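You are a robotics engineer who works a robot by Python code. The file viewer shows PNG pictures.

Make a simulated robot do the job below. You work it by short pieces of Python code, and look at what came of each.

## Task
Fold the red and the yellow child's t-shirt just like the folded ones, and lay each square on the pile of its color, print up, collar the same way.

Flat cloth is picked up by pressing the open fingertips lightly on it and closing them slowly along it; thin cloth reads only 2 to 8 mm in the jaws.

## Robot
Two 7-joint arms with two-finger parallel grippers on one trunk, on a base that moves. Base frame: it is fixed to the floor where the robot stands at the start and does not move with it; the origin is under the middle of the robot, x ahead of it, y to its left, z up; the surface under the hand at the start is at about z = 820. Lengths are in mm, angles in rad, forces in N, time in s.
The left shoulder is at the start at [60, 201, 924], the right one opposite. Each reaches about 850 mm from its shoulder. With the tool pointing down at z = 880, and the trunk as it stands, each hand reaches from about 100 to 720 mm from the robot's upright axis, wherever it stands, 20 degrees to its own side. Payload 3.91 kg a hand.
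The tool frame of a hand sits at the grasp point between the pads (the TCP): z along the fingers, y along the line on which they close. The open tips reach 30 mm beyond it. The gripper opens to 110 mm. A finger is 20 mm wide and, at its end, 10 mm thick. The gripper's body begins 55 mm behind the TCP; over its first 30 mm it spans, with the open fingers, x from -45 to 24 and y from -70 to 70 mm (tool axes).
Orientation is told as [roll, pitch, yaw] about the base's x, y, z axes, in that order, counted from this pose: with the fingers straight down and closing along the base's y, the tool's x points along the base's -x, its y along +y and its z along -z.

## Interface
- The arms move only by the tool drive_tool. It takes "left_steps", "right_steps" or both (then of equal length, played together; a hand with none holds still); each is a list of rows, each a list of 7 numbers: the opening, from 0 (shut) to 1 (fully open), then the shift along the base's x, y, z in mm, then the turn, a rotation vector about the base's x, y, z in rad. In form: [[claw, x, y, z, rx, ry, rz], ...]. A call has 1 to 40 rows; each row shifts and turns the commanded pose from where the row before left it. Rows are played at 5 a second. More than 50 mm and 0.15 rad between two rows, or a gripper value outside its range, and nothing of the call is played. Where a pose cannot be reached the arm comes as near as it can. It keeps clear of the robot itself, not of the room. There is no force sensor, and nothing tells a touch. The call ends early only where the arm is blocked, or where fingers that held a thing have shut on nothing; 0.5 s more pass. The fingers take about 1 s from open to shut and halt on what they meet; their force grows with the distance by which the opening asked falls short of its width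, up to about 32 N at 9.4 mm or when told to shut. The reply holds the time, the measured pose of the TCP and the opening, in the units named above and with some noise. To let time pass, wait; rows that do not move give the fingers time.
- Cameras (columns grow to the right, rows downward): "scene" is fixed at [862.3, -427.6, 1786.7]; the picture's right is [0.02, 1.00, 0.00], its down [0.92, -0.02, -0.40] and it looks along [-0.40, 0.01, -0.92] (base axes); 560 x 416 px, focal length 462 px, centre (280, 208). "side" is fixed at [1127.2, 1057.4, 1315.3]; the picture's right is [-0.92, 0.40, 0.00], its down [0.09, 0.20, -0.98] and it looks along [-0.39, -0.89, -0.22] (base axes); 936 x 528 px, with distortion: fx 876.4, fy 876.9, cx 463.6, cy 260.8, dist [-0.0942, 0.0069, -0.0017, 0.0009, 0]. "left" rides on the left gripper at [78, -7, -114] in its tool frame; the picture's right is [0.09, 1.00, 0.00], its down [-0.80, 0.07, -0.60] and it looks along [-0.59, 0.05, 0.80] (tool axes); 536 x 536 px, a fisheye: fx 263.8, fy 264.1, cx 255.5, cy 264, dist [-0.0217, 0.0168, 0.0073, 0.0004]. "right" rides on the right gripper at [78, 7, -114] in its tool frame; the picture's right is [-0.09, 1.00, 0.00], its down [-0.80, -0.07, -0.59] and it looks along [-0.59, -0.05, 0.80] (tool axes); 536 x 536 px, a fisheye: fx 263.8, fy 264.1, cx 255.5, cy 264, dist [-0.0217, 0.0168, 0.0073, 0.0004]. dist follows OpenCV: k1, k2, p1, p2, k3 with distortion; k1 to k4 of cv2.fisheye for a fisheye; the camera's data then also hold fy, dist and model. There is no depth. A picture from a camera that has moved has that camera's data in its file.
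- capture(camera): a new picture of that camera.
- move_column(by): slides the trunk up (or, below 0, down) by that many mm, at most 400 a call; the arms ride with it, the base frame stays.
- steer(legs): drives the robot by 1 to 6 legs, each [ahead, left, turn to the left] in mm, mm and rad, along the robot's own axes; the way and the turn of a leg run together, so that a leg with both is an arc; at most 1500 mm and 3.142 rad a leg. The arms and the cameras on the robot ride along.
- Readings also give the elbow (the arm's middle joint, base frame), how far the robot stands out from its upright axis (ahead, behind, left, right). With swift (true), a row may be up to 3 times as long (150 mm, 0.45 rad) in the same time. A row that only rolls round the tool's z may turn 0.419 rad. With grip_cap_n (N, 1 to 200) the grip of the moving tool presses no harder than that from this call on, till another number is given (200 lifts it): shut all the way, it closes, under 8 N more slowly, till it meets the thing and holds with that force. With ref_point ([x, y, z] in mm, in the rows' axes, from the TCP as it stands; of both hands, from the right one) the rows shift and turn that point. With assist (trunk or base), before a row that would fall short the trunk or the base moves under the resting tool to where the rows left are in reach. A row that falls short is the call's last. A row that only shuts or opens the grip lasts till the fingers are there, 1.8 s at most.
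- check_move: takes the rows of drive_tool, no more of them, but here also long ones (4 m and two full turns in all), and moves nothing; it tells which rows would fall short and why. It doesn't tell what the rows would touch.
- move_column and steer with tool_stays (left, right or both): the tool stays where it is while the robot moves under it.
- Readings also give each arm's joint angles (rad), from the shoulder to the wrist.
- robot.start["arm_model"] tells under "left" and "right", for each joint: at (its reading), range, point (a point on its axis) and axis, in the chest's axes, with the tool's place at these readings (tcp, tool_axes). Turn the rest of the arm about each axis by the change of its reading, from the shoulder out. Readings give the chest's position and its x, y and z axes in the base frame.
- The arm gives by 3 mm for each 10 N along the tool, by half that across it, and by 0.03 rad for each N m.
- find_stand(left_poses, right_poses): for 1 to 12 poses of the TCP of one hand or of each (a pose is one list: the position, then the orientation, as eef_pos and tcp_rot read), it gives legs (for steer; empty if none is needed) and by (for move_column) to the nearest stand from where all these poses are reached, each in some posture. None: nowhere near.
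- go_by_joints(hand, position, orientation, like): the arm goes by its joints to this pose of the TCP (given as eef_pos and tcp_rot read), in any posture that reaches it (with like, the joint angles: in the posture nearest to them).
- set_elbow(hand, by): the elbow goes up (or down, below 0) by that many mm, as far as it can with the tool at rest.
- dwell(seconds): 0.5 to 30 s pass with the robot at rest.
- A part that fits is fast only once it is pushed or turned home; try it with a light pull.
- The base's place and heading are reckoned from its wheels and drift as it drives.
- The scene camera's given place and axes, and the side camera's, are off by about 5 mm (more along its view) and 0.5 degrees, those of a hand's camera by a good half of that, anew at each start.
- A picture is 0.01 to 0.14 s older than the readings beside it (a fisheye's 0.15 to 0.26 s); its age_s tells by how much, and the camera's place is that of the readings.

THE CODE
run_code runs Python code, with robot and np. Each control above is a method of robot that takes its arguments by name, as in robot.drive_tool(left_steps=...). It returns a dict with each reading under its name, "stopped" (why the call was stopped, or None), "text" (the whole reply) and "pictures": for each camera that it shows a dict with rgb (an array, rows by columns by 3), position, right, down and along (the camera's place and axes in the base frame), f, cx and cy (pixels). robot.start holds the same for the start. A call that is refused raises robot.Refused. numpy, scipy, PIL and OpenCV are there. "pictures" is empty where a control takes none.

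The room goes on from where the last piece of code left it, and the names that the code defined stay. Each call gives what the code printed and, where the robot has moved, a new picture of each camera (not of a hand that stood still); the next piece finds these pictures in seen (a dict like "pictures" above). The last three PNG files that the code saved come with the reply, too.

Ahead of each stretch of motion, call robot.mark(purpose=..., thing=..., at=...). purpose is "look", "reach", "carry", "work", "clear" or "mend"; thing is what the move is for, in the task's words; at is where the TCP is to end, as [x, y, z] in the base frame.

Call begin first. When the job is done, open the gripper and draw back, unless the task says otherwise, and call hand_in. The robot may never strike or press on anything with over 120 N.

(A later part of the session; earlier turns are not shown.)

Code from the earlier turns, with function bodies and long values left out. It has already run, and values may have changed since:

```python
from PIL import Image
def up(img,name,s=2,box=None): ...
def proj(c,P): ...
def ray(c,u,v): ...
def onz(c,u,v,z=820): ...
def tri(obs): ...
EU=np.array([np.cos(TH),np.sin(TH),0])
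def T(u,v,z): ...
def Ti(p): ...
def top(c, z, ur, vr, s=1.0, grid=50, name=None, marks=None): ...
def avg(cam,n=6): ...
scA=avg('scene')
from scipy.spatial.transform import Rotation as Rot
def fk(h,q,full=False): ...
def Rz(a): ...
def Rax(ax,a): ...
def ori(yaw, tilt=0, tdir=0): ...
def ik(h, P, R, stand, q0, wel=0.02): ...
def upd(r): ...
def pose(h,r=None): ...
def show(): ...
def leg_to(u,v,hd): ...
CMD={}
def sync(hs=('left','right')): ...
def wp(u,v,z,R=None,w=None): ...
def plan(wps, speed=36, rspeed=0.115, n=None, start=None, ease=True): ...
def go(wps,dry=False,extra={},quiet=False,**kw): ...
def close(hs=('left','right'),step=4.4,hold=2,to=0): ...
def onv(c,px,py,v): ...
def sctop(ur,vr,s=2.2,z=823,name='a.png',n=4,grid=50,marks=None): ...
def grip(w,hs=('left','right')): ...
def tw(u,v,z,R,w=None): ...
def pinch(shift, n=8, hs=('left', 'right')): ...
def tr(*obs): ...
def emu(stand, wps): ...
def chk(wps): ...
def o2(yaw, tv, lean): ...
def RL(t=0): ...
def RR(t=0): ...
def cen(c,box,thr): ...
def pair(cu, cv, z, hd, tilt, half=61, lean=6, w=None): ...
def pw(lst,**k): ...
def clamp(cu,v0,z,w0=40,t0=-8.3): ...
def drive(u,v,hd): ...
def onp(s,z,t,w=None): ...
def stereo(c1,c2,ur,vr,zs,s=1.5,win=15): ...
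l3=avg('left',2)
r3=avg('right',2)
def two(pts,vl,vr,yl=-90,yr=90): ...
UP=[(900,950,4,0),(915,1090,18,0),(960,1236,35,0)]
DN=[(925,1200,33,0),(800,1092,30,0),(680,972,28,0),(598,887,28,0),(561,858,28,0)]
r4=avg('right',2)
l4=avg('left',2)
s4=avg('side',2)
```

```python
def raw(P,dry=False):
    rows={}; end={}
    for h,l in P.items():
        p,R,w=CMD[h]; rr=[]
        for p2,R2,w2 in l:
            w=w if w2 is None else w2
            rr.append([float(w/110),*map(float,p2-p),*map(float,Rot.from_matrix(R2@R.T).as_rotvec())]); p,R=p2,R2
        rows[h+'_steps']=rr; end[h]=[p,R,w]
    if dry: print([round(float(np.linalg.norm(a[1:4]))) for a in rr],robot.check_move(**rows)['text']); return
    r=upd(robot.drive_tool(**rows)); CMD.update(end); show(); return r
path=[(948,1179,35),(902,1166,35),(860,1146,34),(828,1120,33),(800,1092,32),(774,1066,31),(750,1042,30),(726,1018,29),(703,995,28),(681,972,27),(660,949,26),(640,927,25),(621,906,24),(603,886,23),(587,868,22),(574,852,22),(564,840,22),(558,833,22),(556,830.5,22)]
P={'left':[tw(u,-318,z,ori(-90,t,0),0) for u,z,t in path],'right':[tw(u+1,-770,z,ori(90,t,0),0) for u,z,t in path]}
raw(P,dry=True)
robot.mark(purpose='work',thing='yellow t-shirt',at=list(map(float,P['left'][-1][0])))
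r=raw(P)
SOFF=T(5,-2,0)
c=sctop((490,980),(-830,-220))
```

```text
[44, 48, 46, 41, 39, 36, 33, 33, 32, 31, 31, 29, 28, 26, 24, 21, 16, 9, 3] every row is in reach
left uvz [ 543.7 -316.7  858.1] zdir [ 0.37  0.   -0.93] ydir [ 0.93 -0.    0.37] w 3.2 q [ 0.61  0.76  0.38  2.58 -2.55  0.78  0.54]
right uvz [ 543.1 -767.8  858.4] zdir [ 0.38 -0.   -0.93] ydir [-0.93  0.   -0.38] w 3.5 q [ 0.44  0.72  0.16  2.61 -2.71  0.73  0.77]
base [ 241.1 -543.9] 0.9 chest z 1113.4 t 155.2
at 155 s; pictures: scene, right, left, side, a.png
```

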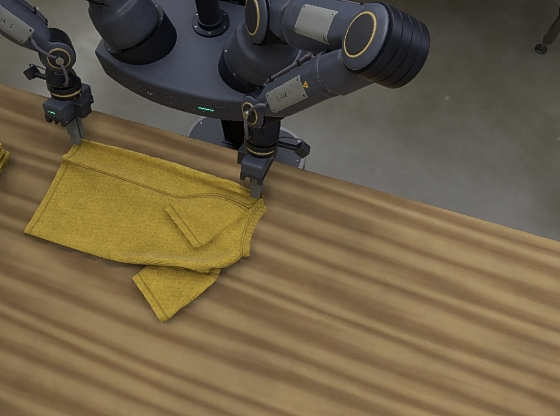

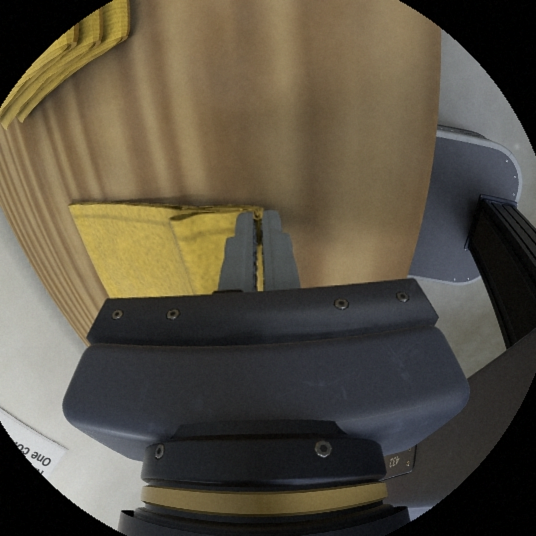

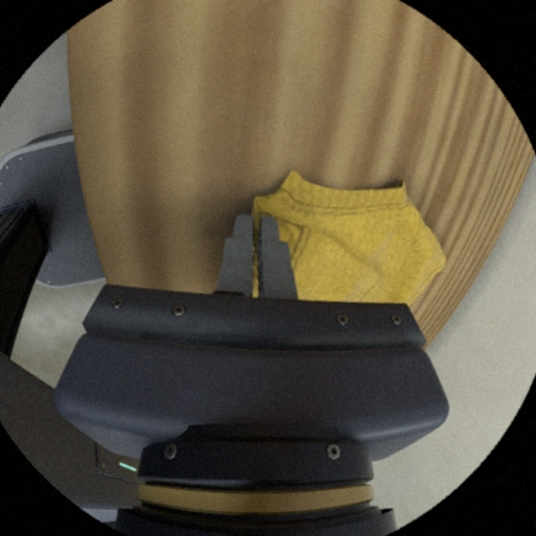

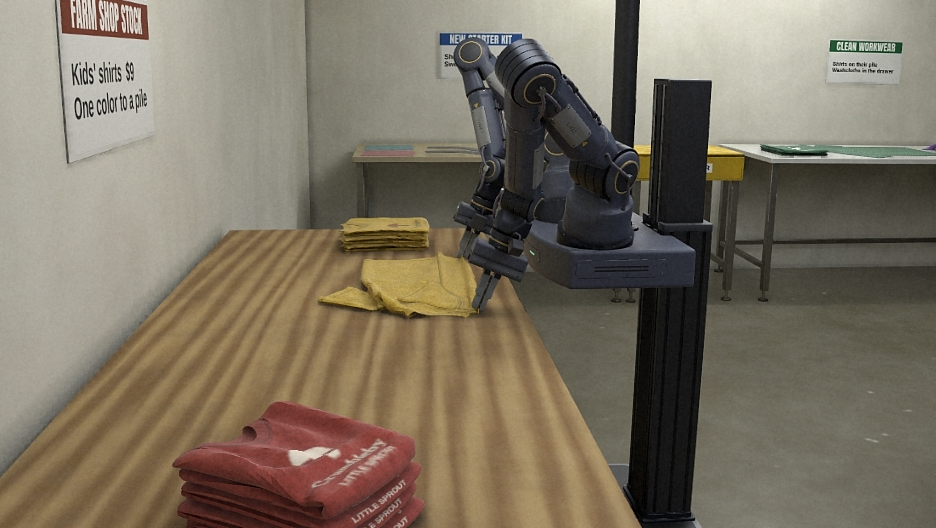

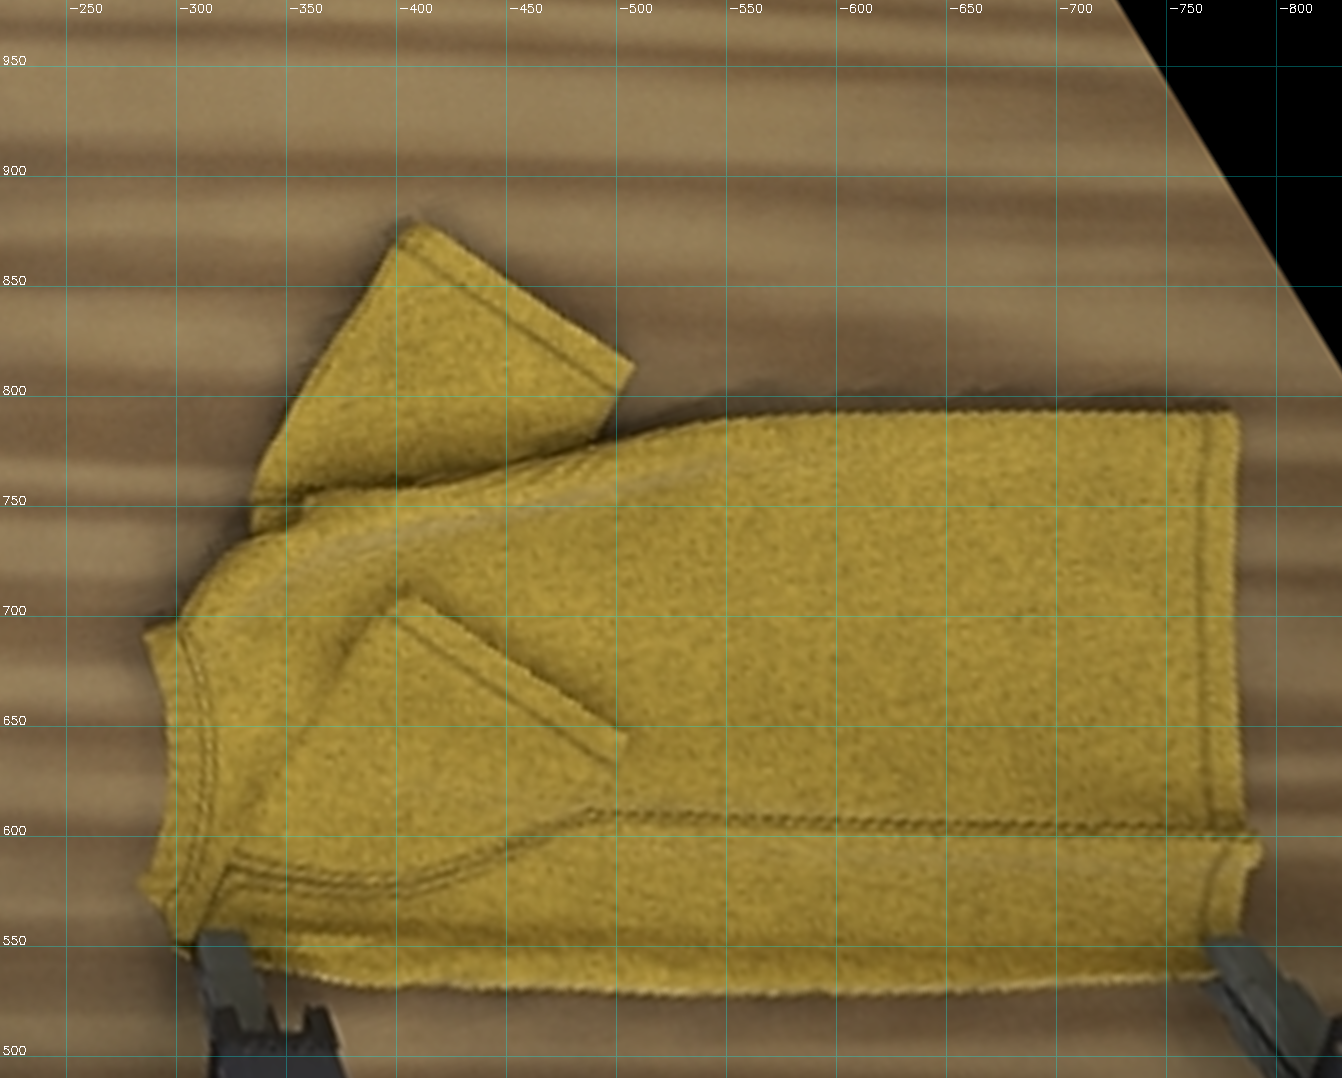

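```python
l5=avg('left',3); r5=avg('right',3); s5=avg('side',3)
a=top(l5,825,(500,930),(-440,-240),2.5,grid=20); b=top(r5,824,(500,930),(-840,-640),2.5,grid=20)
Image.fromarray(np.hstack([a,b])).save('b.png')
up(s5['rgb'],'a.png',8,(310,240,500,325))
up(r5['rgb'],'c.png',6,(60,180,300,290))
for h in ('left','right'):
    p,R=pose(h); y=R[:,1]*np.sign(R[:,1]@EU); q=p+30*R[:,2]+y*9; print(h,Ti(q),proj(scA,q))
```

```text
left [ 563.17 -316.61  833.6 ] [252.96 200.08]
right [ 562.71 -767.91  833.96] [ 73.84 147.05]
at 155 s; pictures: b.png, a.png, c.png
```

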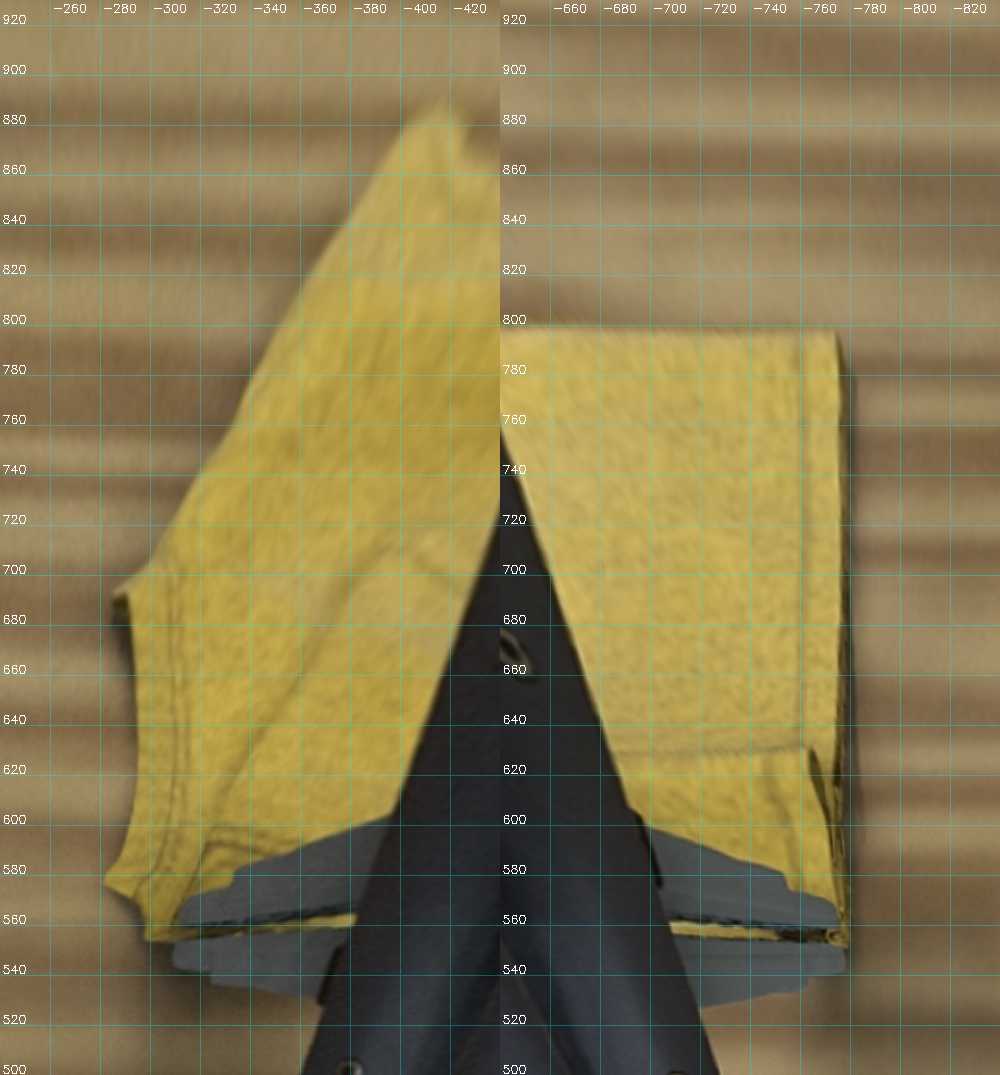

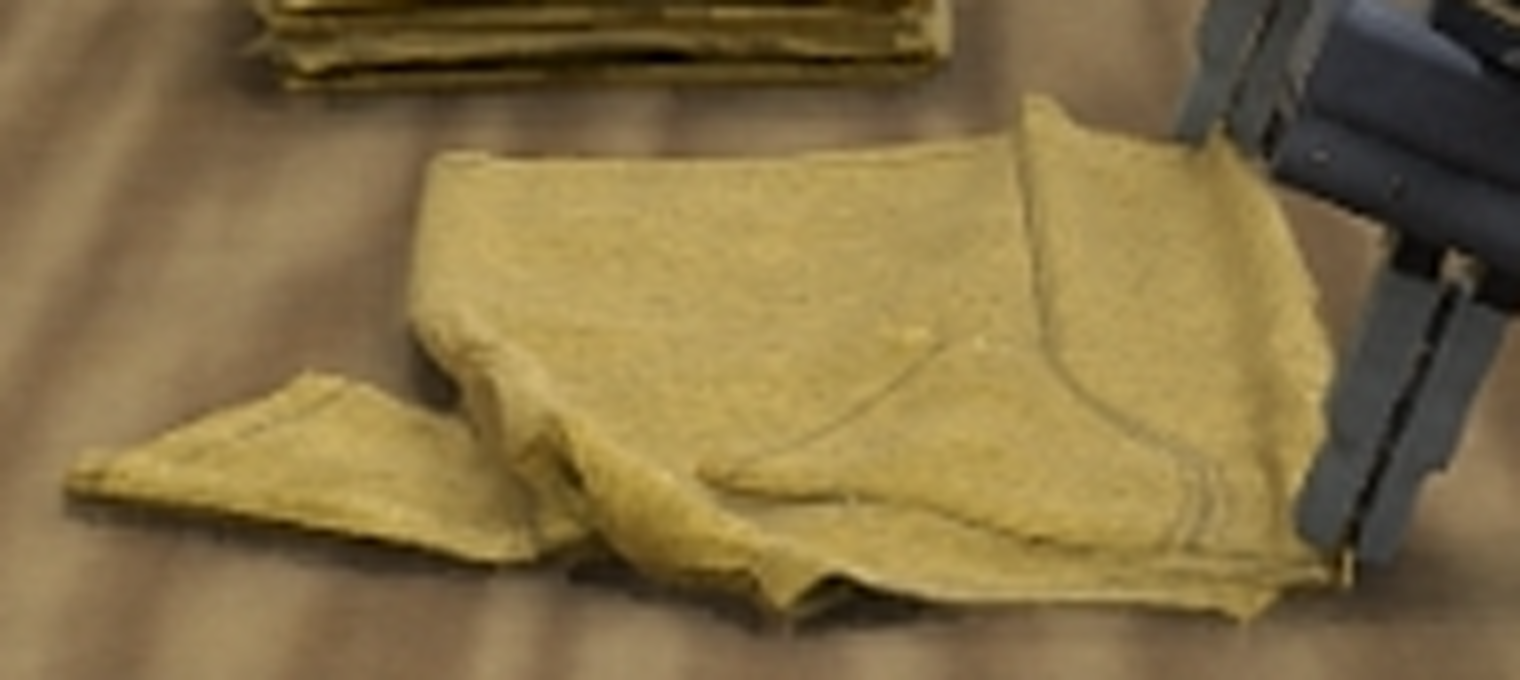

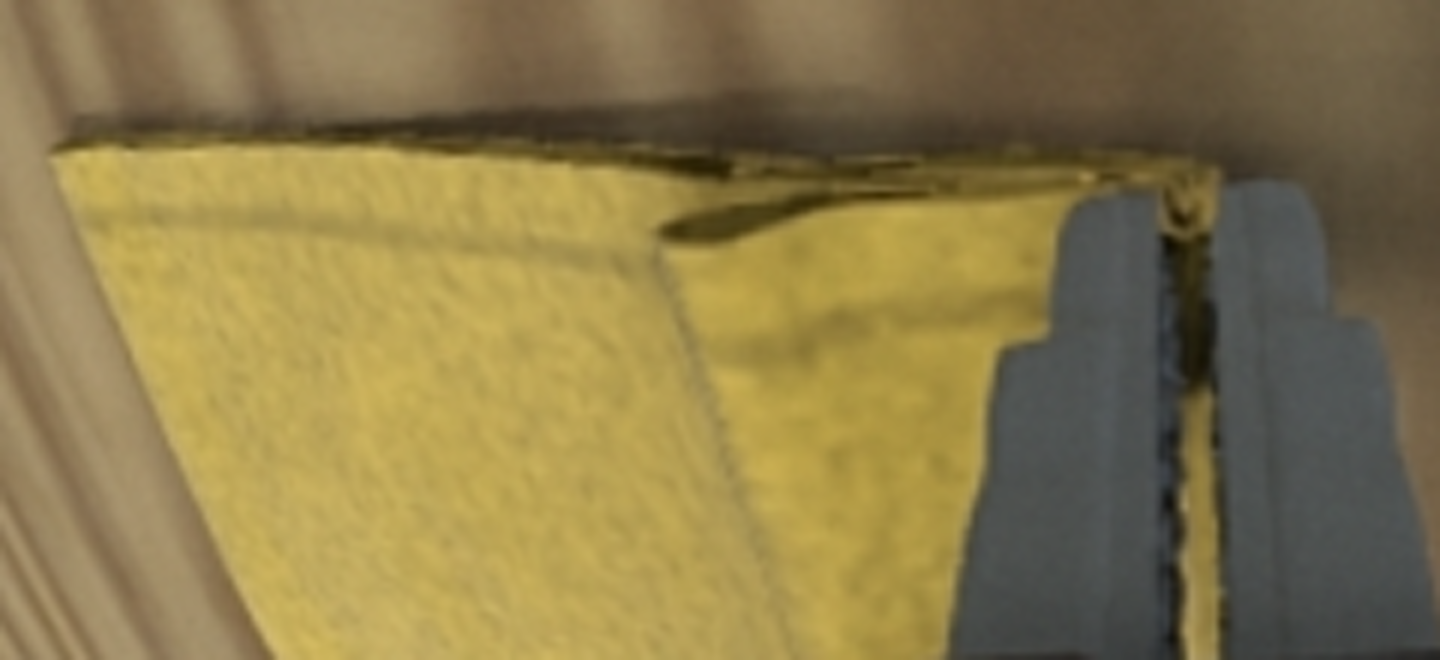

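```python
W={'left':[tw(553,-318,858,ori(-90,19),26),tw(580,-325,900,ori(-94,14),28),tw(760,-390,912,ori(-115,4),30),tw(856,-421,856,ori(-123.5),30)],
   'right':[tw(554,-770,858,ori(90,19),26),tw(577,-770,900,ori(90,14),28),tw(710,-769,905,ori(90,4),30),tw(779,-767,856,ori(90),30)]}
go(W,dry=True)
robot.mark(purpose='clear',thing='yellow t-shirt',at=list(map(float,W['left'][0][0])))
grip(26)
robot.mark(purpose='reach',thing='yellow t-shirt sleeve and hem corner',at=list(map(float,T(856,-420,850))))
r=go(W,speed=30)
l5=avg('left',3); r5=avg('right',3)
a=top(l5,824,(510,920),(-520,-260),2.5,grid=20); b=top(r5,824,(510,920),(-840,-640),2.5,grid=20)
Image.fromarray(np.hstack([a,b])).save('b.png')
SOFF=T(11,-2,0)
c=sctop((490,980),(-830,-220))
```

```text
14 rows: every row is in reach
left err uvz [-1.3  1.4 -1. ] rot 0.006 w 29.1
right err uvz [-1.7  1.8 -0.2] rot 0.006 w 29.4
left uvz [ 854.7 -419.6  885. ] zdir [ 0. -0. -1.] ydir [ 0.84 -0.55  0.  ] w 29.1 q [ 0.09  1.19  0.45  1.08 -0.87  1.14 -1.59]
right uvz [ 777.3 -765.2  885.8] zdir [ 0.  0. -1.] ydir [-1.  0. -0.] w 29.4 q [ 0.14  0.87  0.11  1.53 -0.61  0.81 -1.19]
base [ 241.1 -543.9] 0.9 chest z 1113.7 t 161.2
at 161 s; pictures: scene, right, left, side, b.png, a.png
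```

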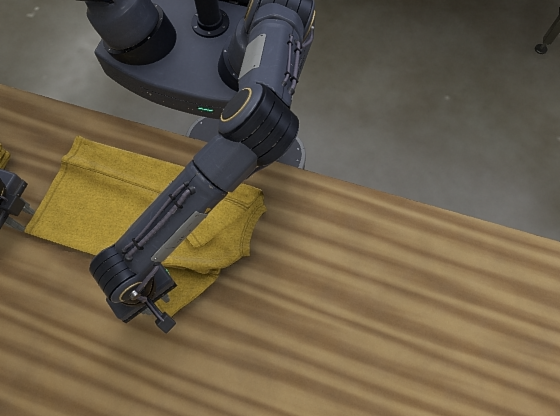

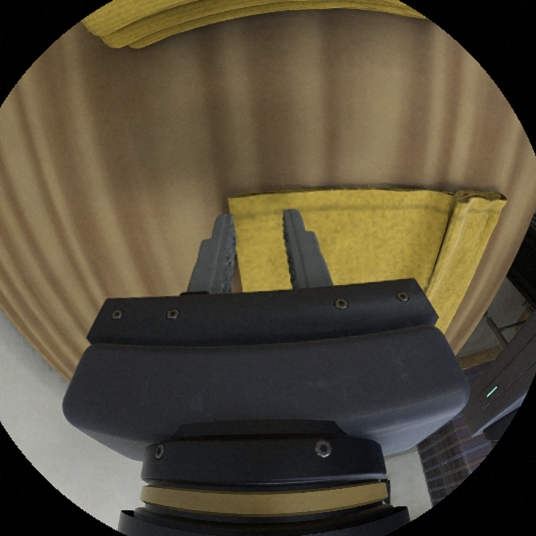

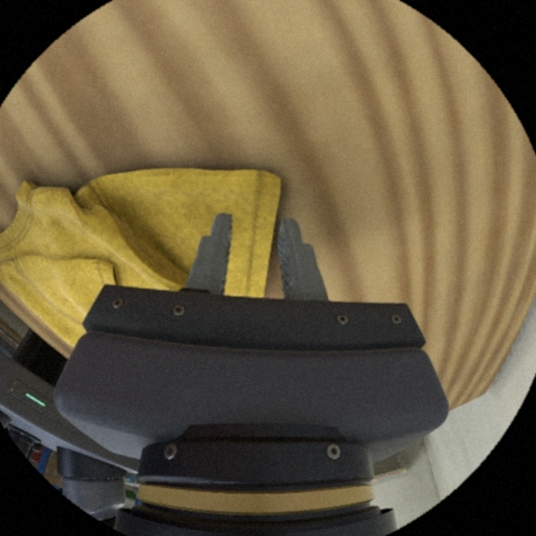

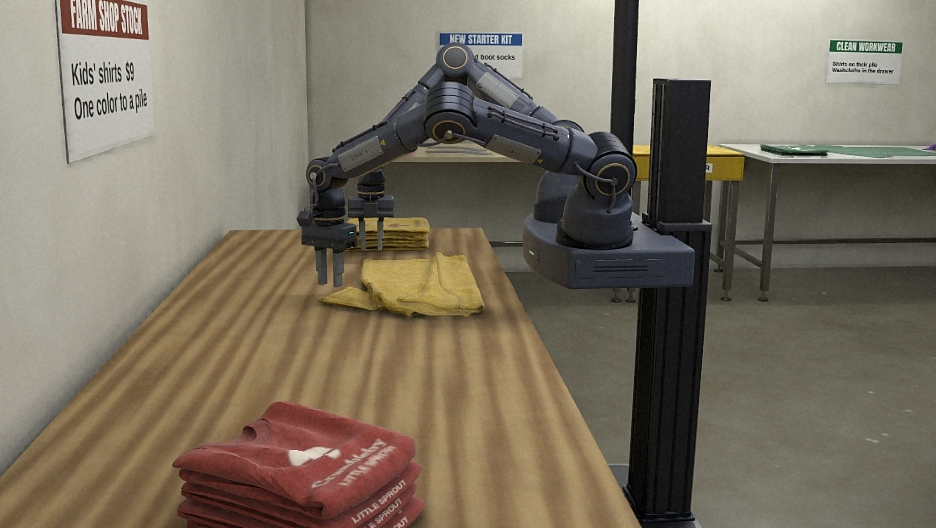

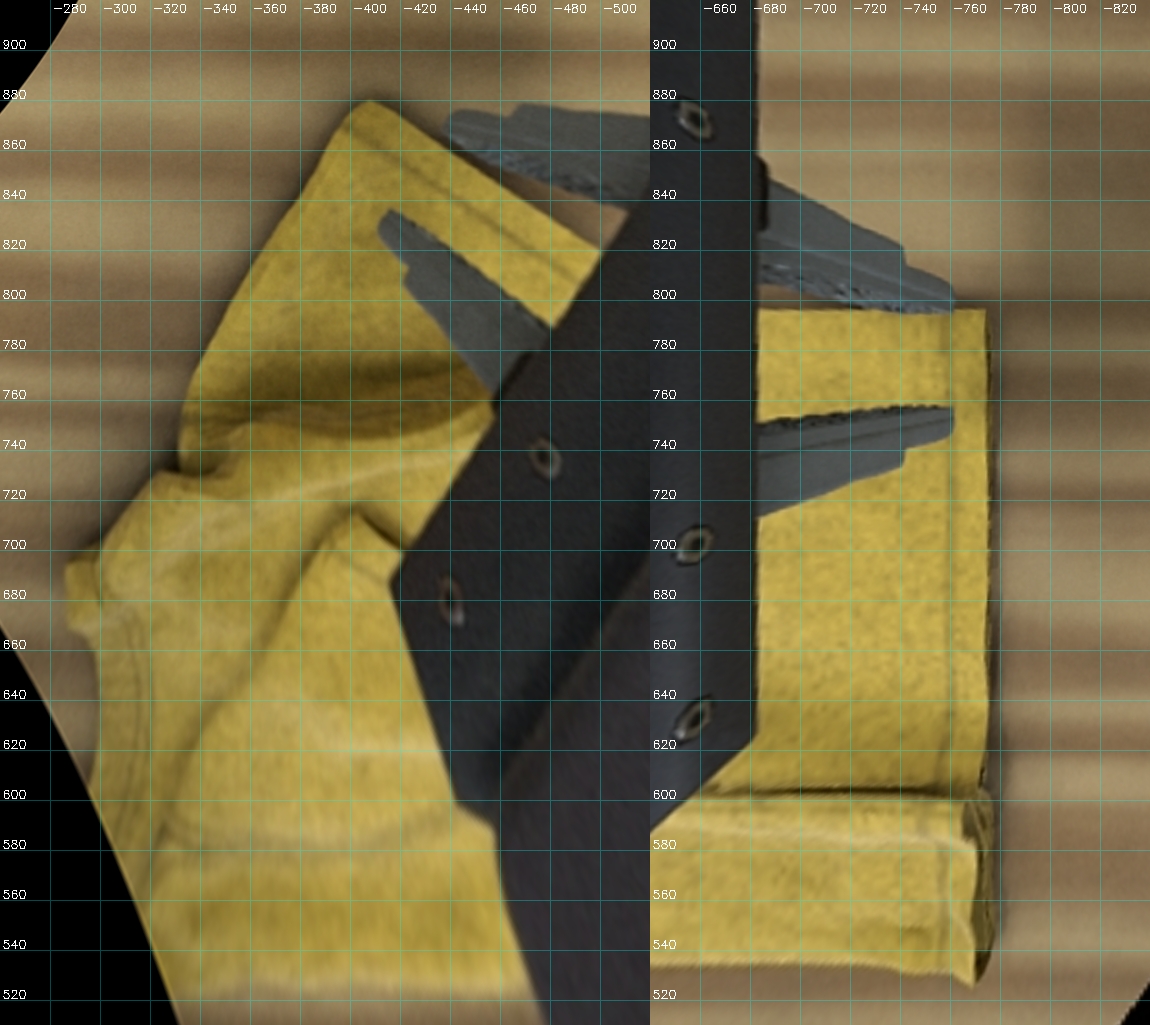

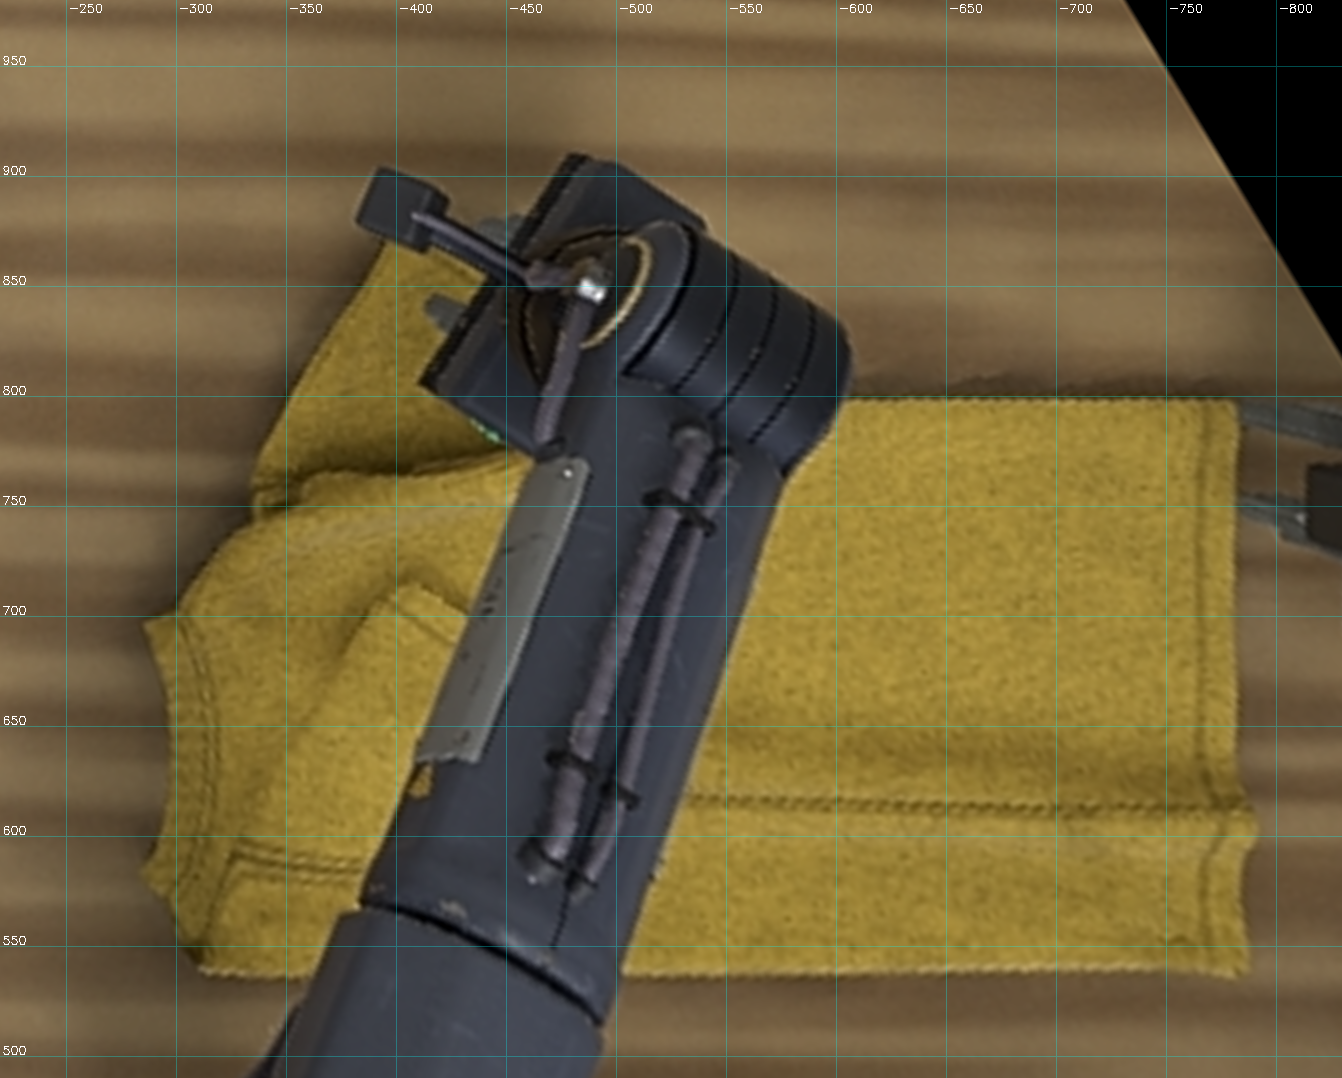

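```python
r=go({'left':[wp(852.5,-420.5,850)],'right':[wp(779,-767,849.5)]},n=5,quiet=True)
robot.mark(purpose='work',thing='yellow t-shirt second side',at=list(map(float,T(878,-412,858))))
r=pinch({'left':T(-11,7,0),'right':T(-13,0,0)},n=7)
if min(r['left_gripper_width'],r['right_gripper_width'])>1.2:
    r=go({'left':[tw(855,-413,829,ori(-123.5)),tw(880,-410,831,ori(-123.5))],'right':[tw(770,-767,828,ori(90)),tw(779,-767,830,ori(90))]},speed=9)
l3=avg('left',2); r3=avg('right',2); s3=avg('side',3)
a=top(l3,824,(510,920),(-520,-260),2.5,grid=20); b=top(r3,824,(510,920),(-840,-640),2.5,grid=20)
Image.fromarray(np.hstack([a,b])).save('b.png')
up(s3['rgb'],'c.png',8,(300,240,500,325))
c=sctop((490,980),(-830,-220))
```

```text
left err uvz [-0.5  1.5  2.5] rot 0.008 w 29.1
right err uvz [-2.1  2.   2.4] rot 0.006 w 29.4
left uvz [ 841.5 -413.   852.5] zdir [ 0.01 -0.   -1.  ] ydir [ 0.83 -0.55  0.01] w 2.6 q [ 0.11  1.21  0.42  1.15 -0.89  1.04 -1.57]
right uvz [ 765.1 -765.2  852. ] zdir [ 0.01  0.   -1.  ] ydir [-1.   -0.   -0.01] w 4.8 q [ 0.15  0.92  0.08  1.57 -0.65  0.71 -1.16]
base [ 241.1 -543.9] 0.9 chest z 1113.7 t 164.4
left err uvz [-1.7  1.3 -1.2] rot 0.003 w 2.6
right err uvz [-1.7  1.4 -0.6] rot 0.004 w 3.2
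left uvz [ 878.3 -408.7  859.8] zdir [-0. -0. -1.] ydir [ 0.83 -0.55  0.  ] w 2.6 q [ 0.09  1.29  0.44  0.92 -0.86  1.15 -1.68]
right uvz [ 777.3 -765.6  859.4] zdir [-0.  0. -1.] ydir [-1. -0.  0.] w 3.2 q [ 0.15  0.93  0.09  1.52 -0.63  0.77 -1.18]
base [ 241.1 -543.9] 0.9 chest z 1113.7 t 166.2
at 166 s; pictures: scene, right, left, side, b.png, c.png, a.png
```

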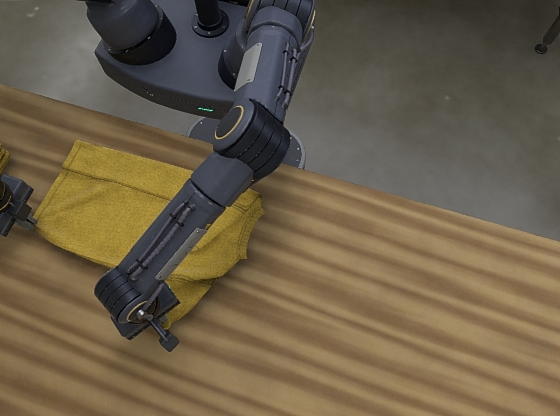

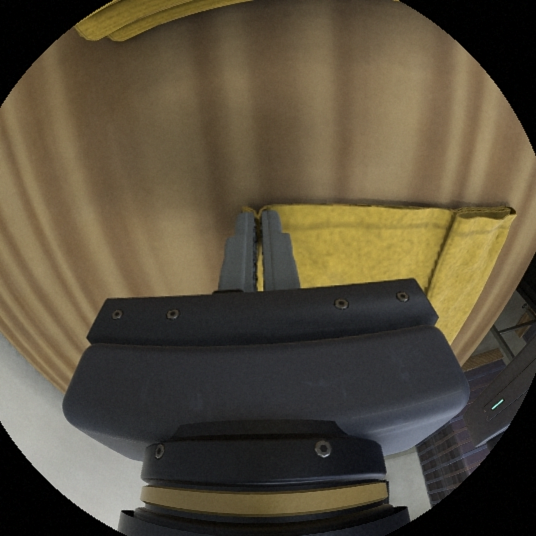

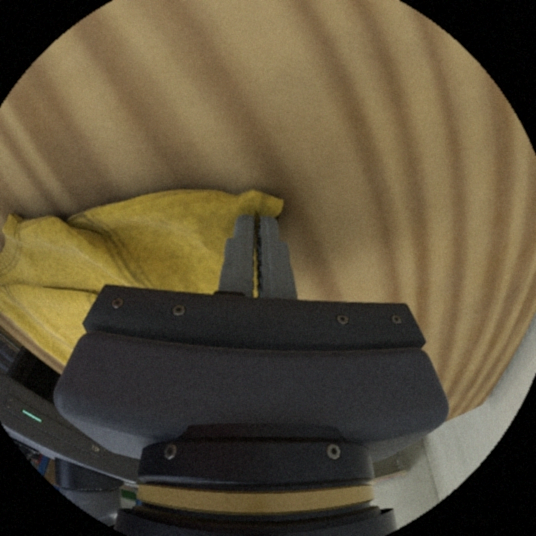

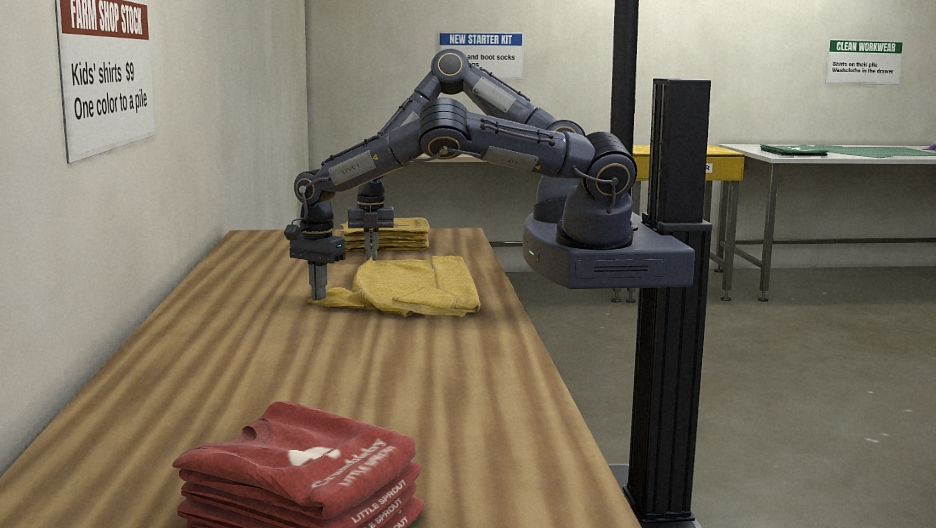

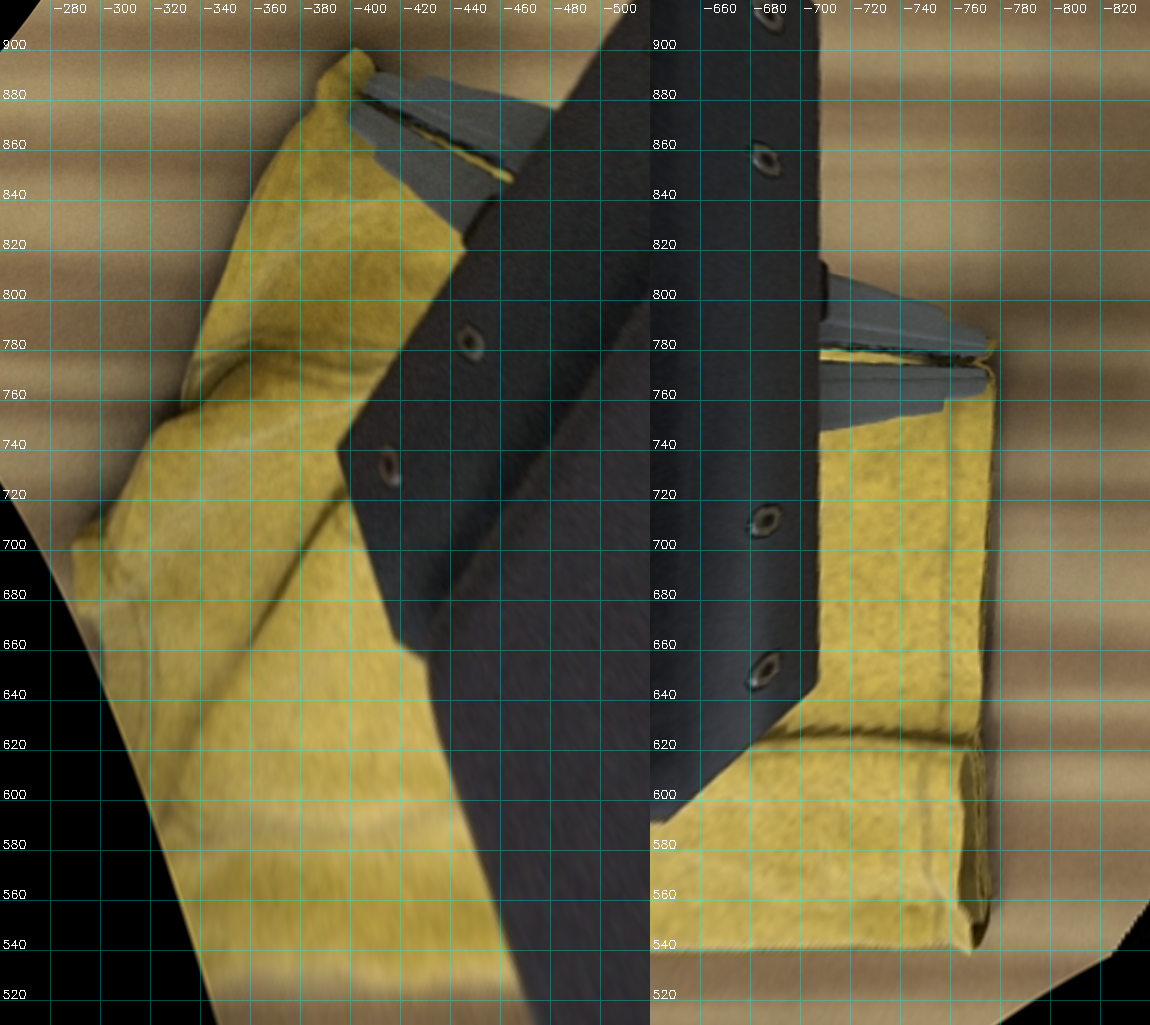

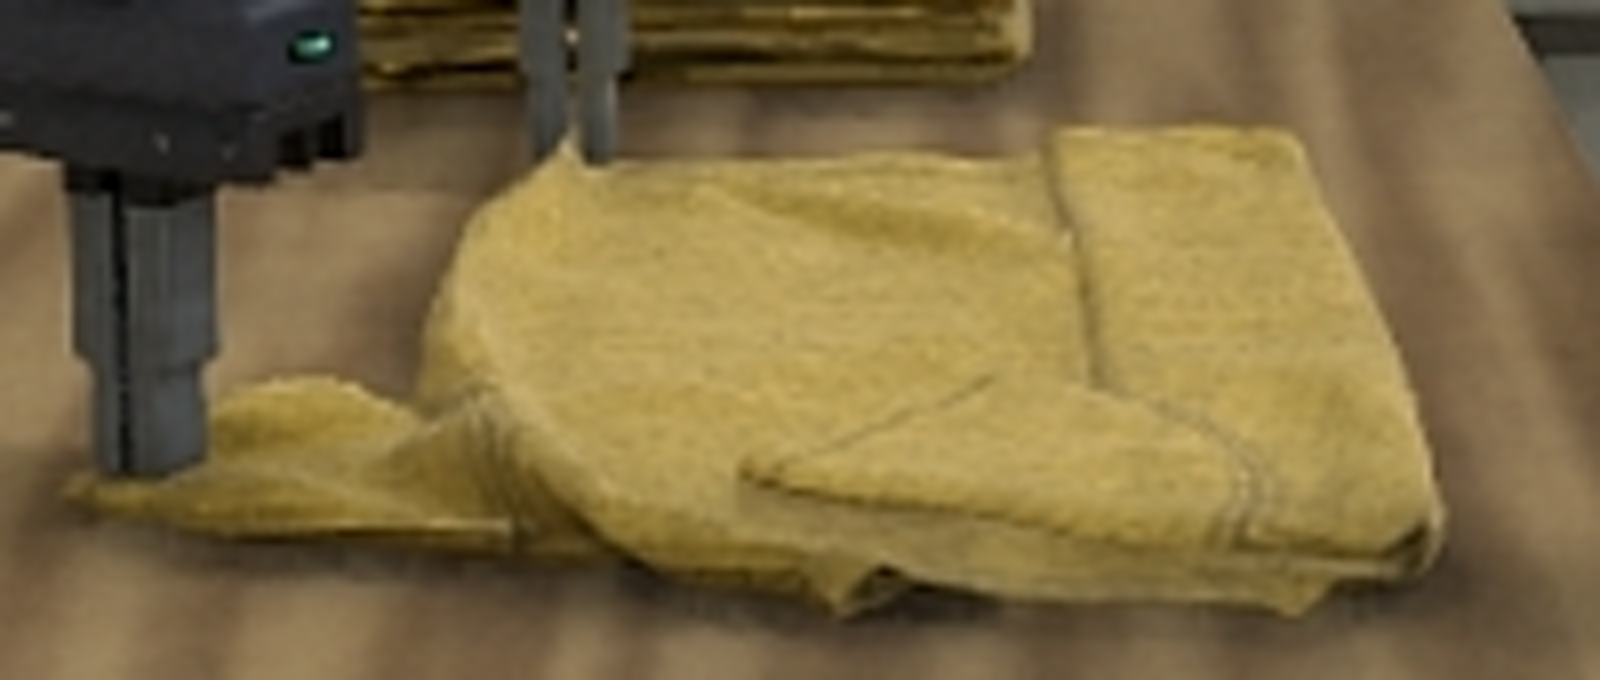

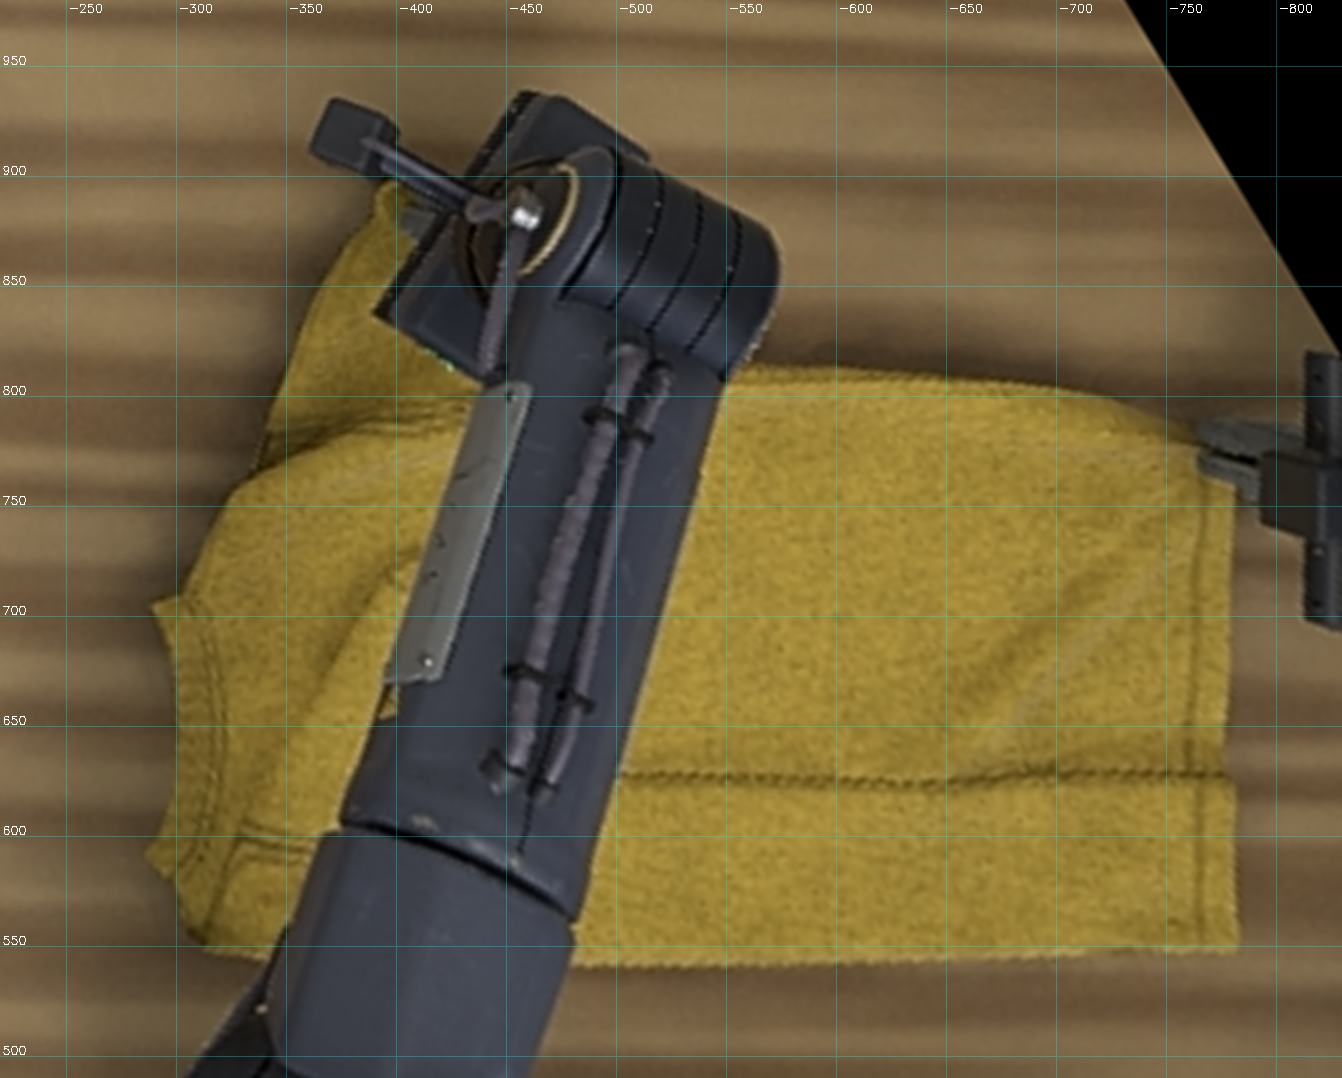

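```python
W={'left':[tw(852,-410,885,ori(-115,6,-20)),tw(750,-410,935,ori(-90,18,0)),tw(652,-410,902,ori(-66,30,24)),tw(593,-410,847,ori(-57,37,33))],
   'right':[tw(770,-767,846,ori(90,10)),tw(744,-767,861,ori(90,25)),tw(716,-767,855,ori(90,38)),tw(697,-767,839,ori(90,45))]}
go(W,dry=True,speed=22)
robot.mark(purpose='work',thing='yellow t-shirt second side',at=list(map(float,W['left'][-1][0])))
r=go(W,speed=22)
s3=avg('side',3); up(s3['rgb'],'c.png',8,(340,230,520,325))
c=sctop((490,830),(-830,-220))
```

```text
19 rows: every row is in reach
left err uvz [-1.2  1.2 -0.8] rot 0.006 w 2.6
right err uvz [-2.2  1.5 -0.3] rot 0.003 w 3.2
left uvz [ 576.7 -418.6  870.2] zdir [ 0.51  0.32 -0.8 ] ydir [0.67 0.43 0.6 ] w 2.6 q [-0.51  1.02  0.06  2.4  -1.95  1.01  1.5 ]
right uvz [ 673.6 -765.5  859.9] zdir [ 0.71  0.   -0.71] ydir [-0.71  0.   -0.71] w 3.2 q [-0.59  1.26 -0.91  2.37 -0.27 -1.05 -0.94]
base [ 241.1 -543.9] 0.9 chest z 1113.1 t 170.6
at 171 s; pictures: scene, right, left, side, c.png, a.png
```

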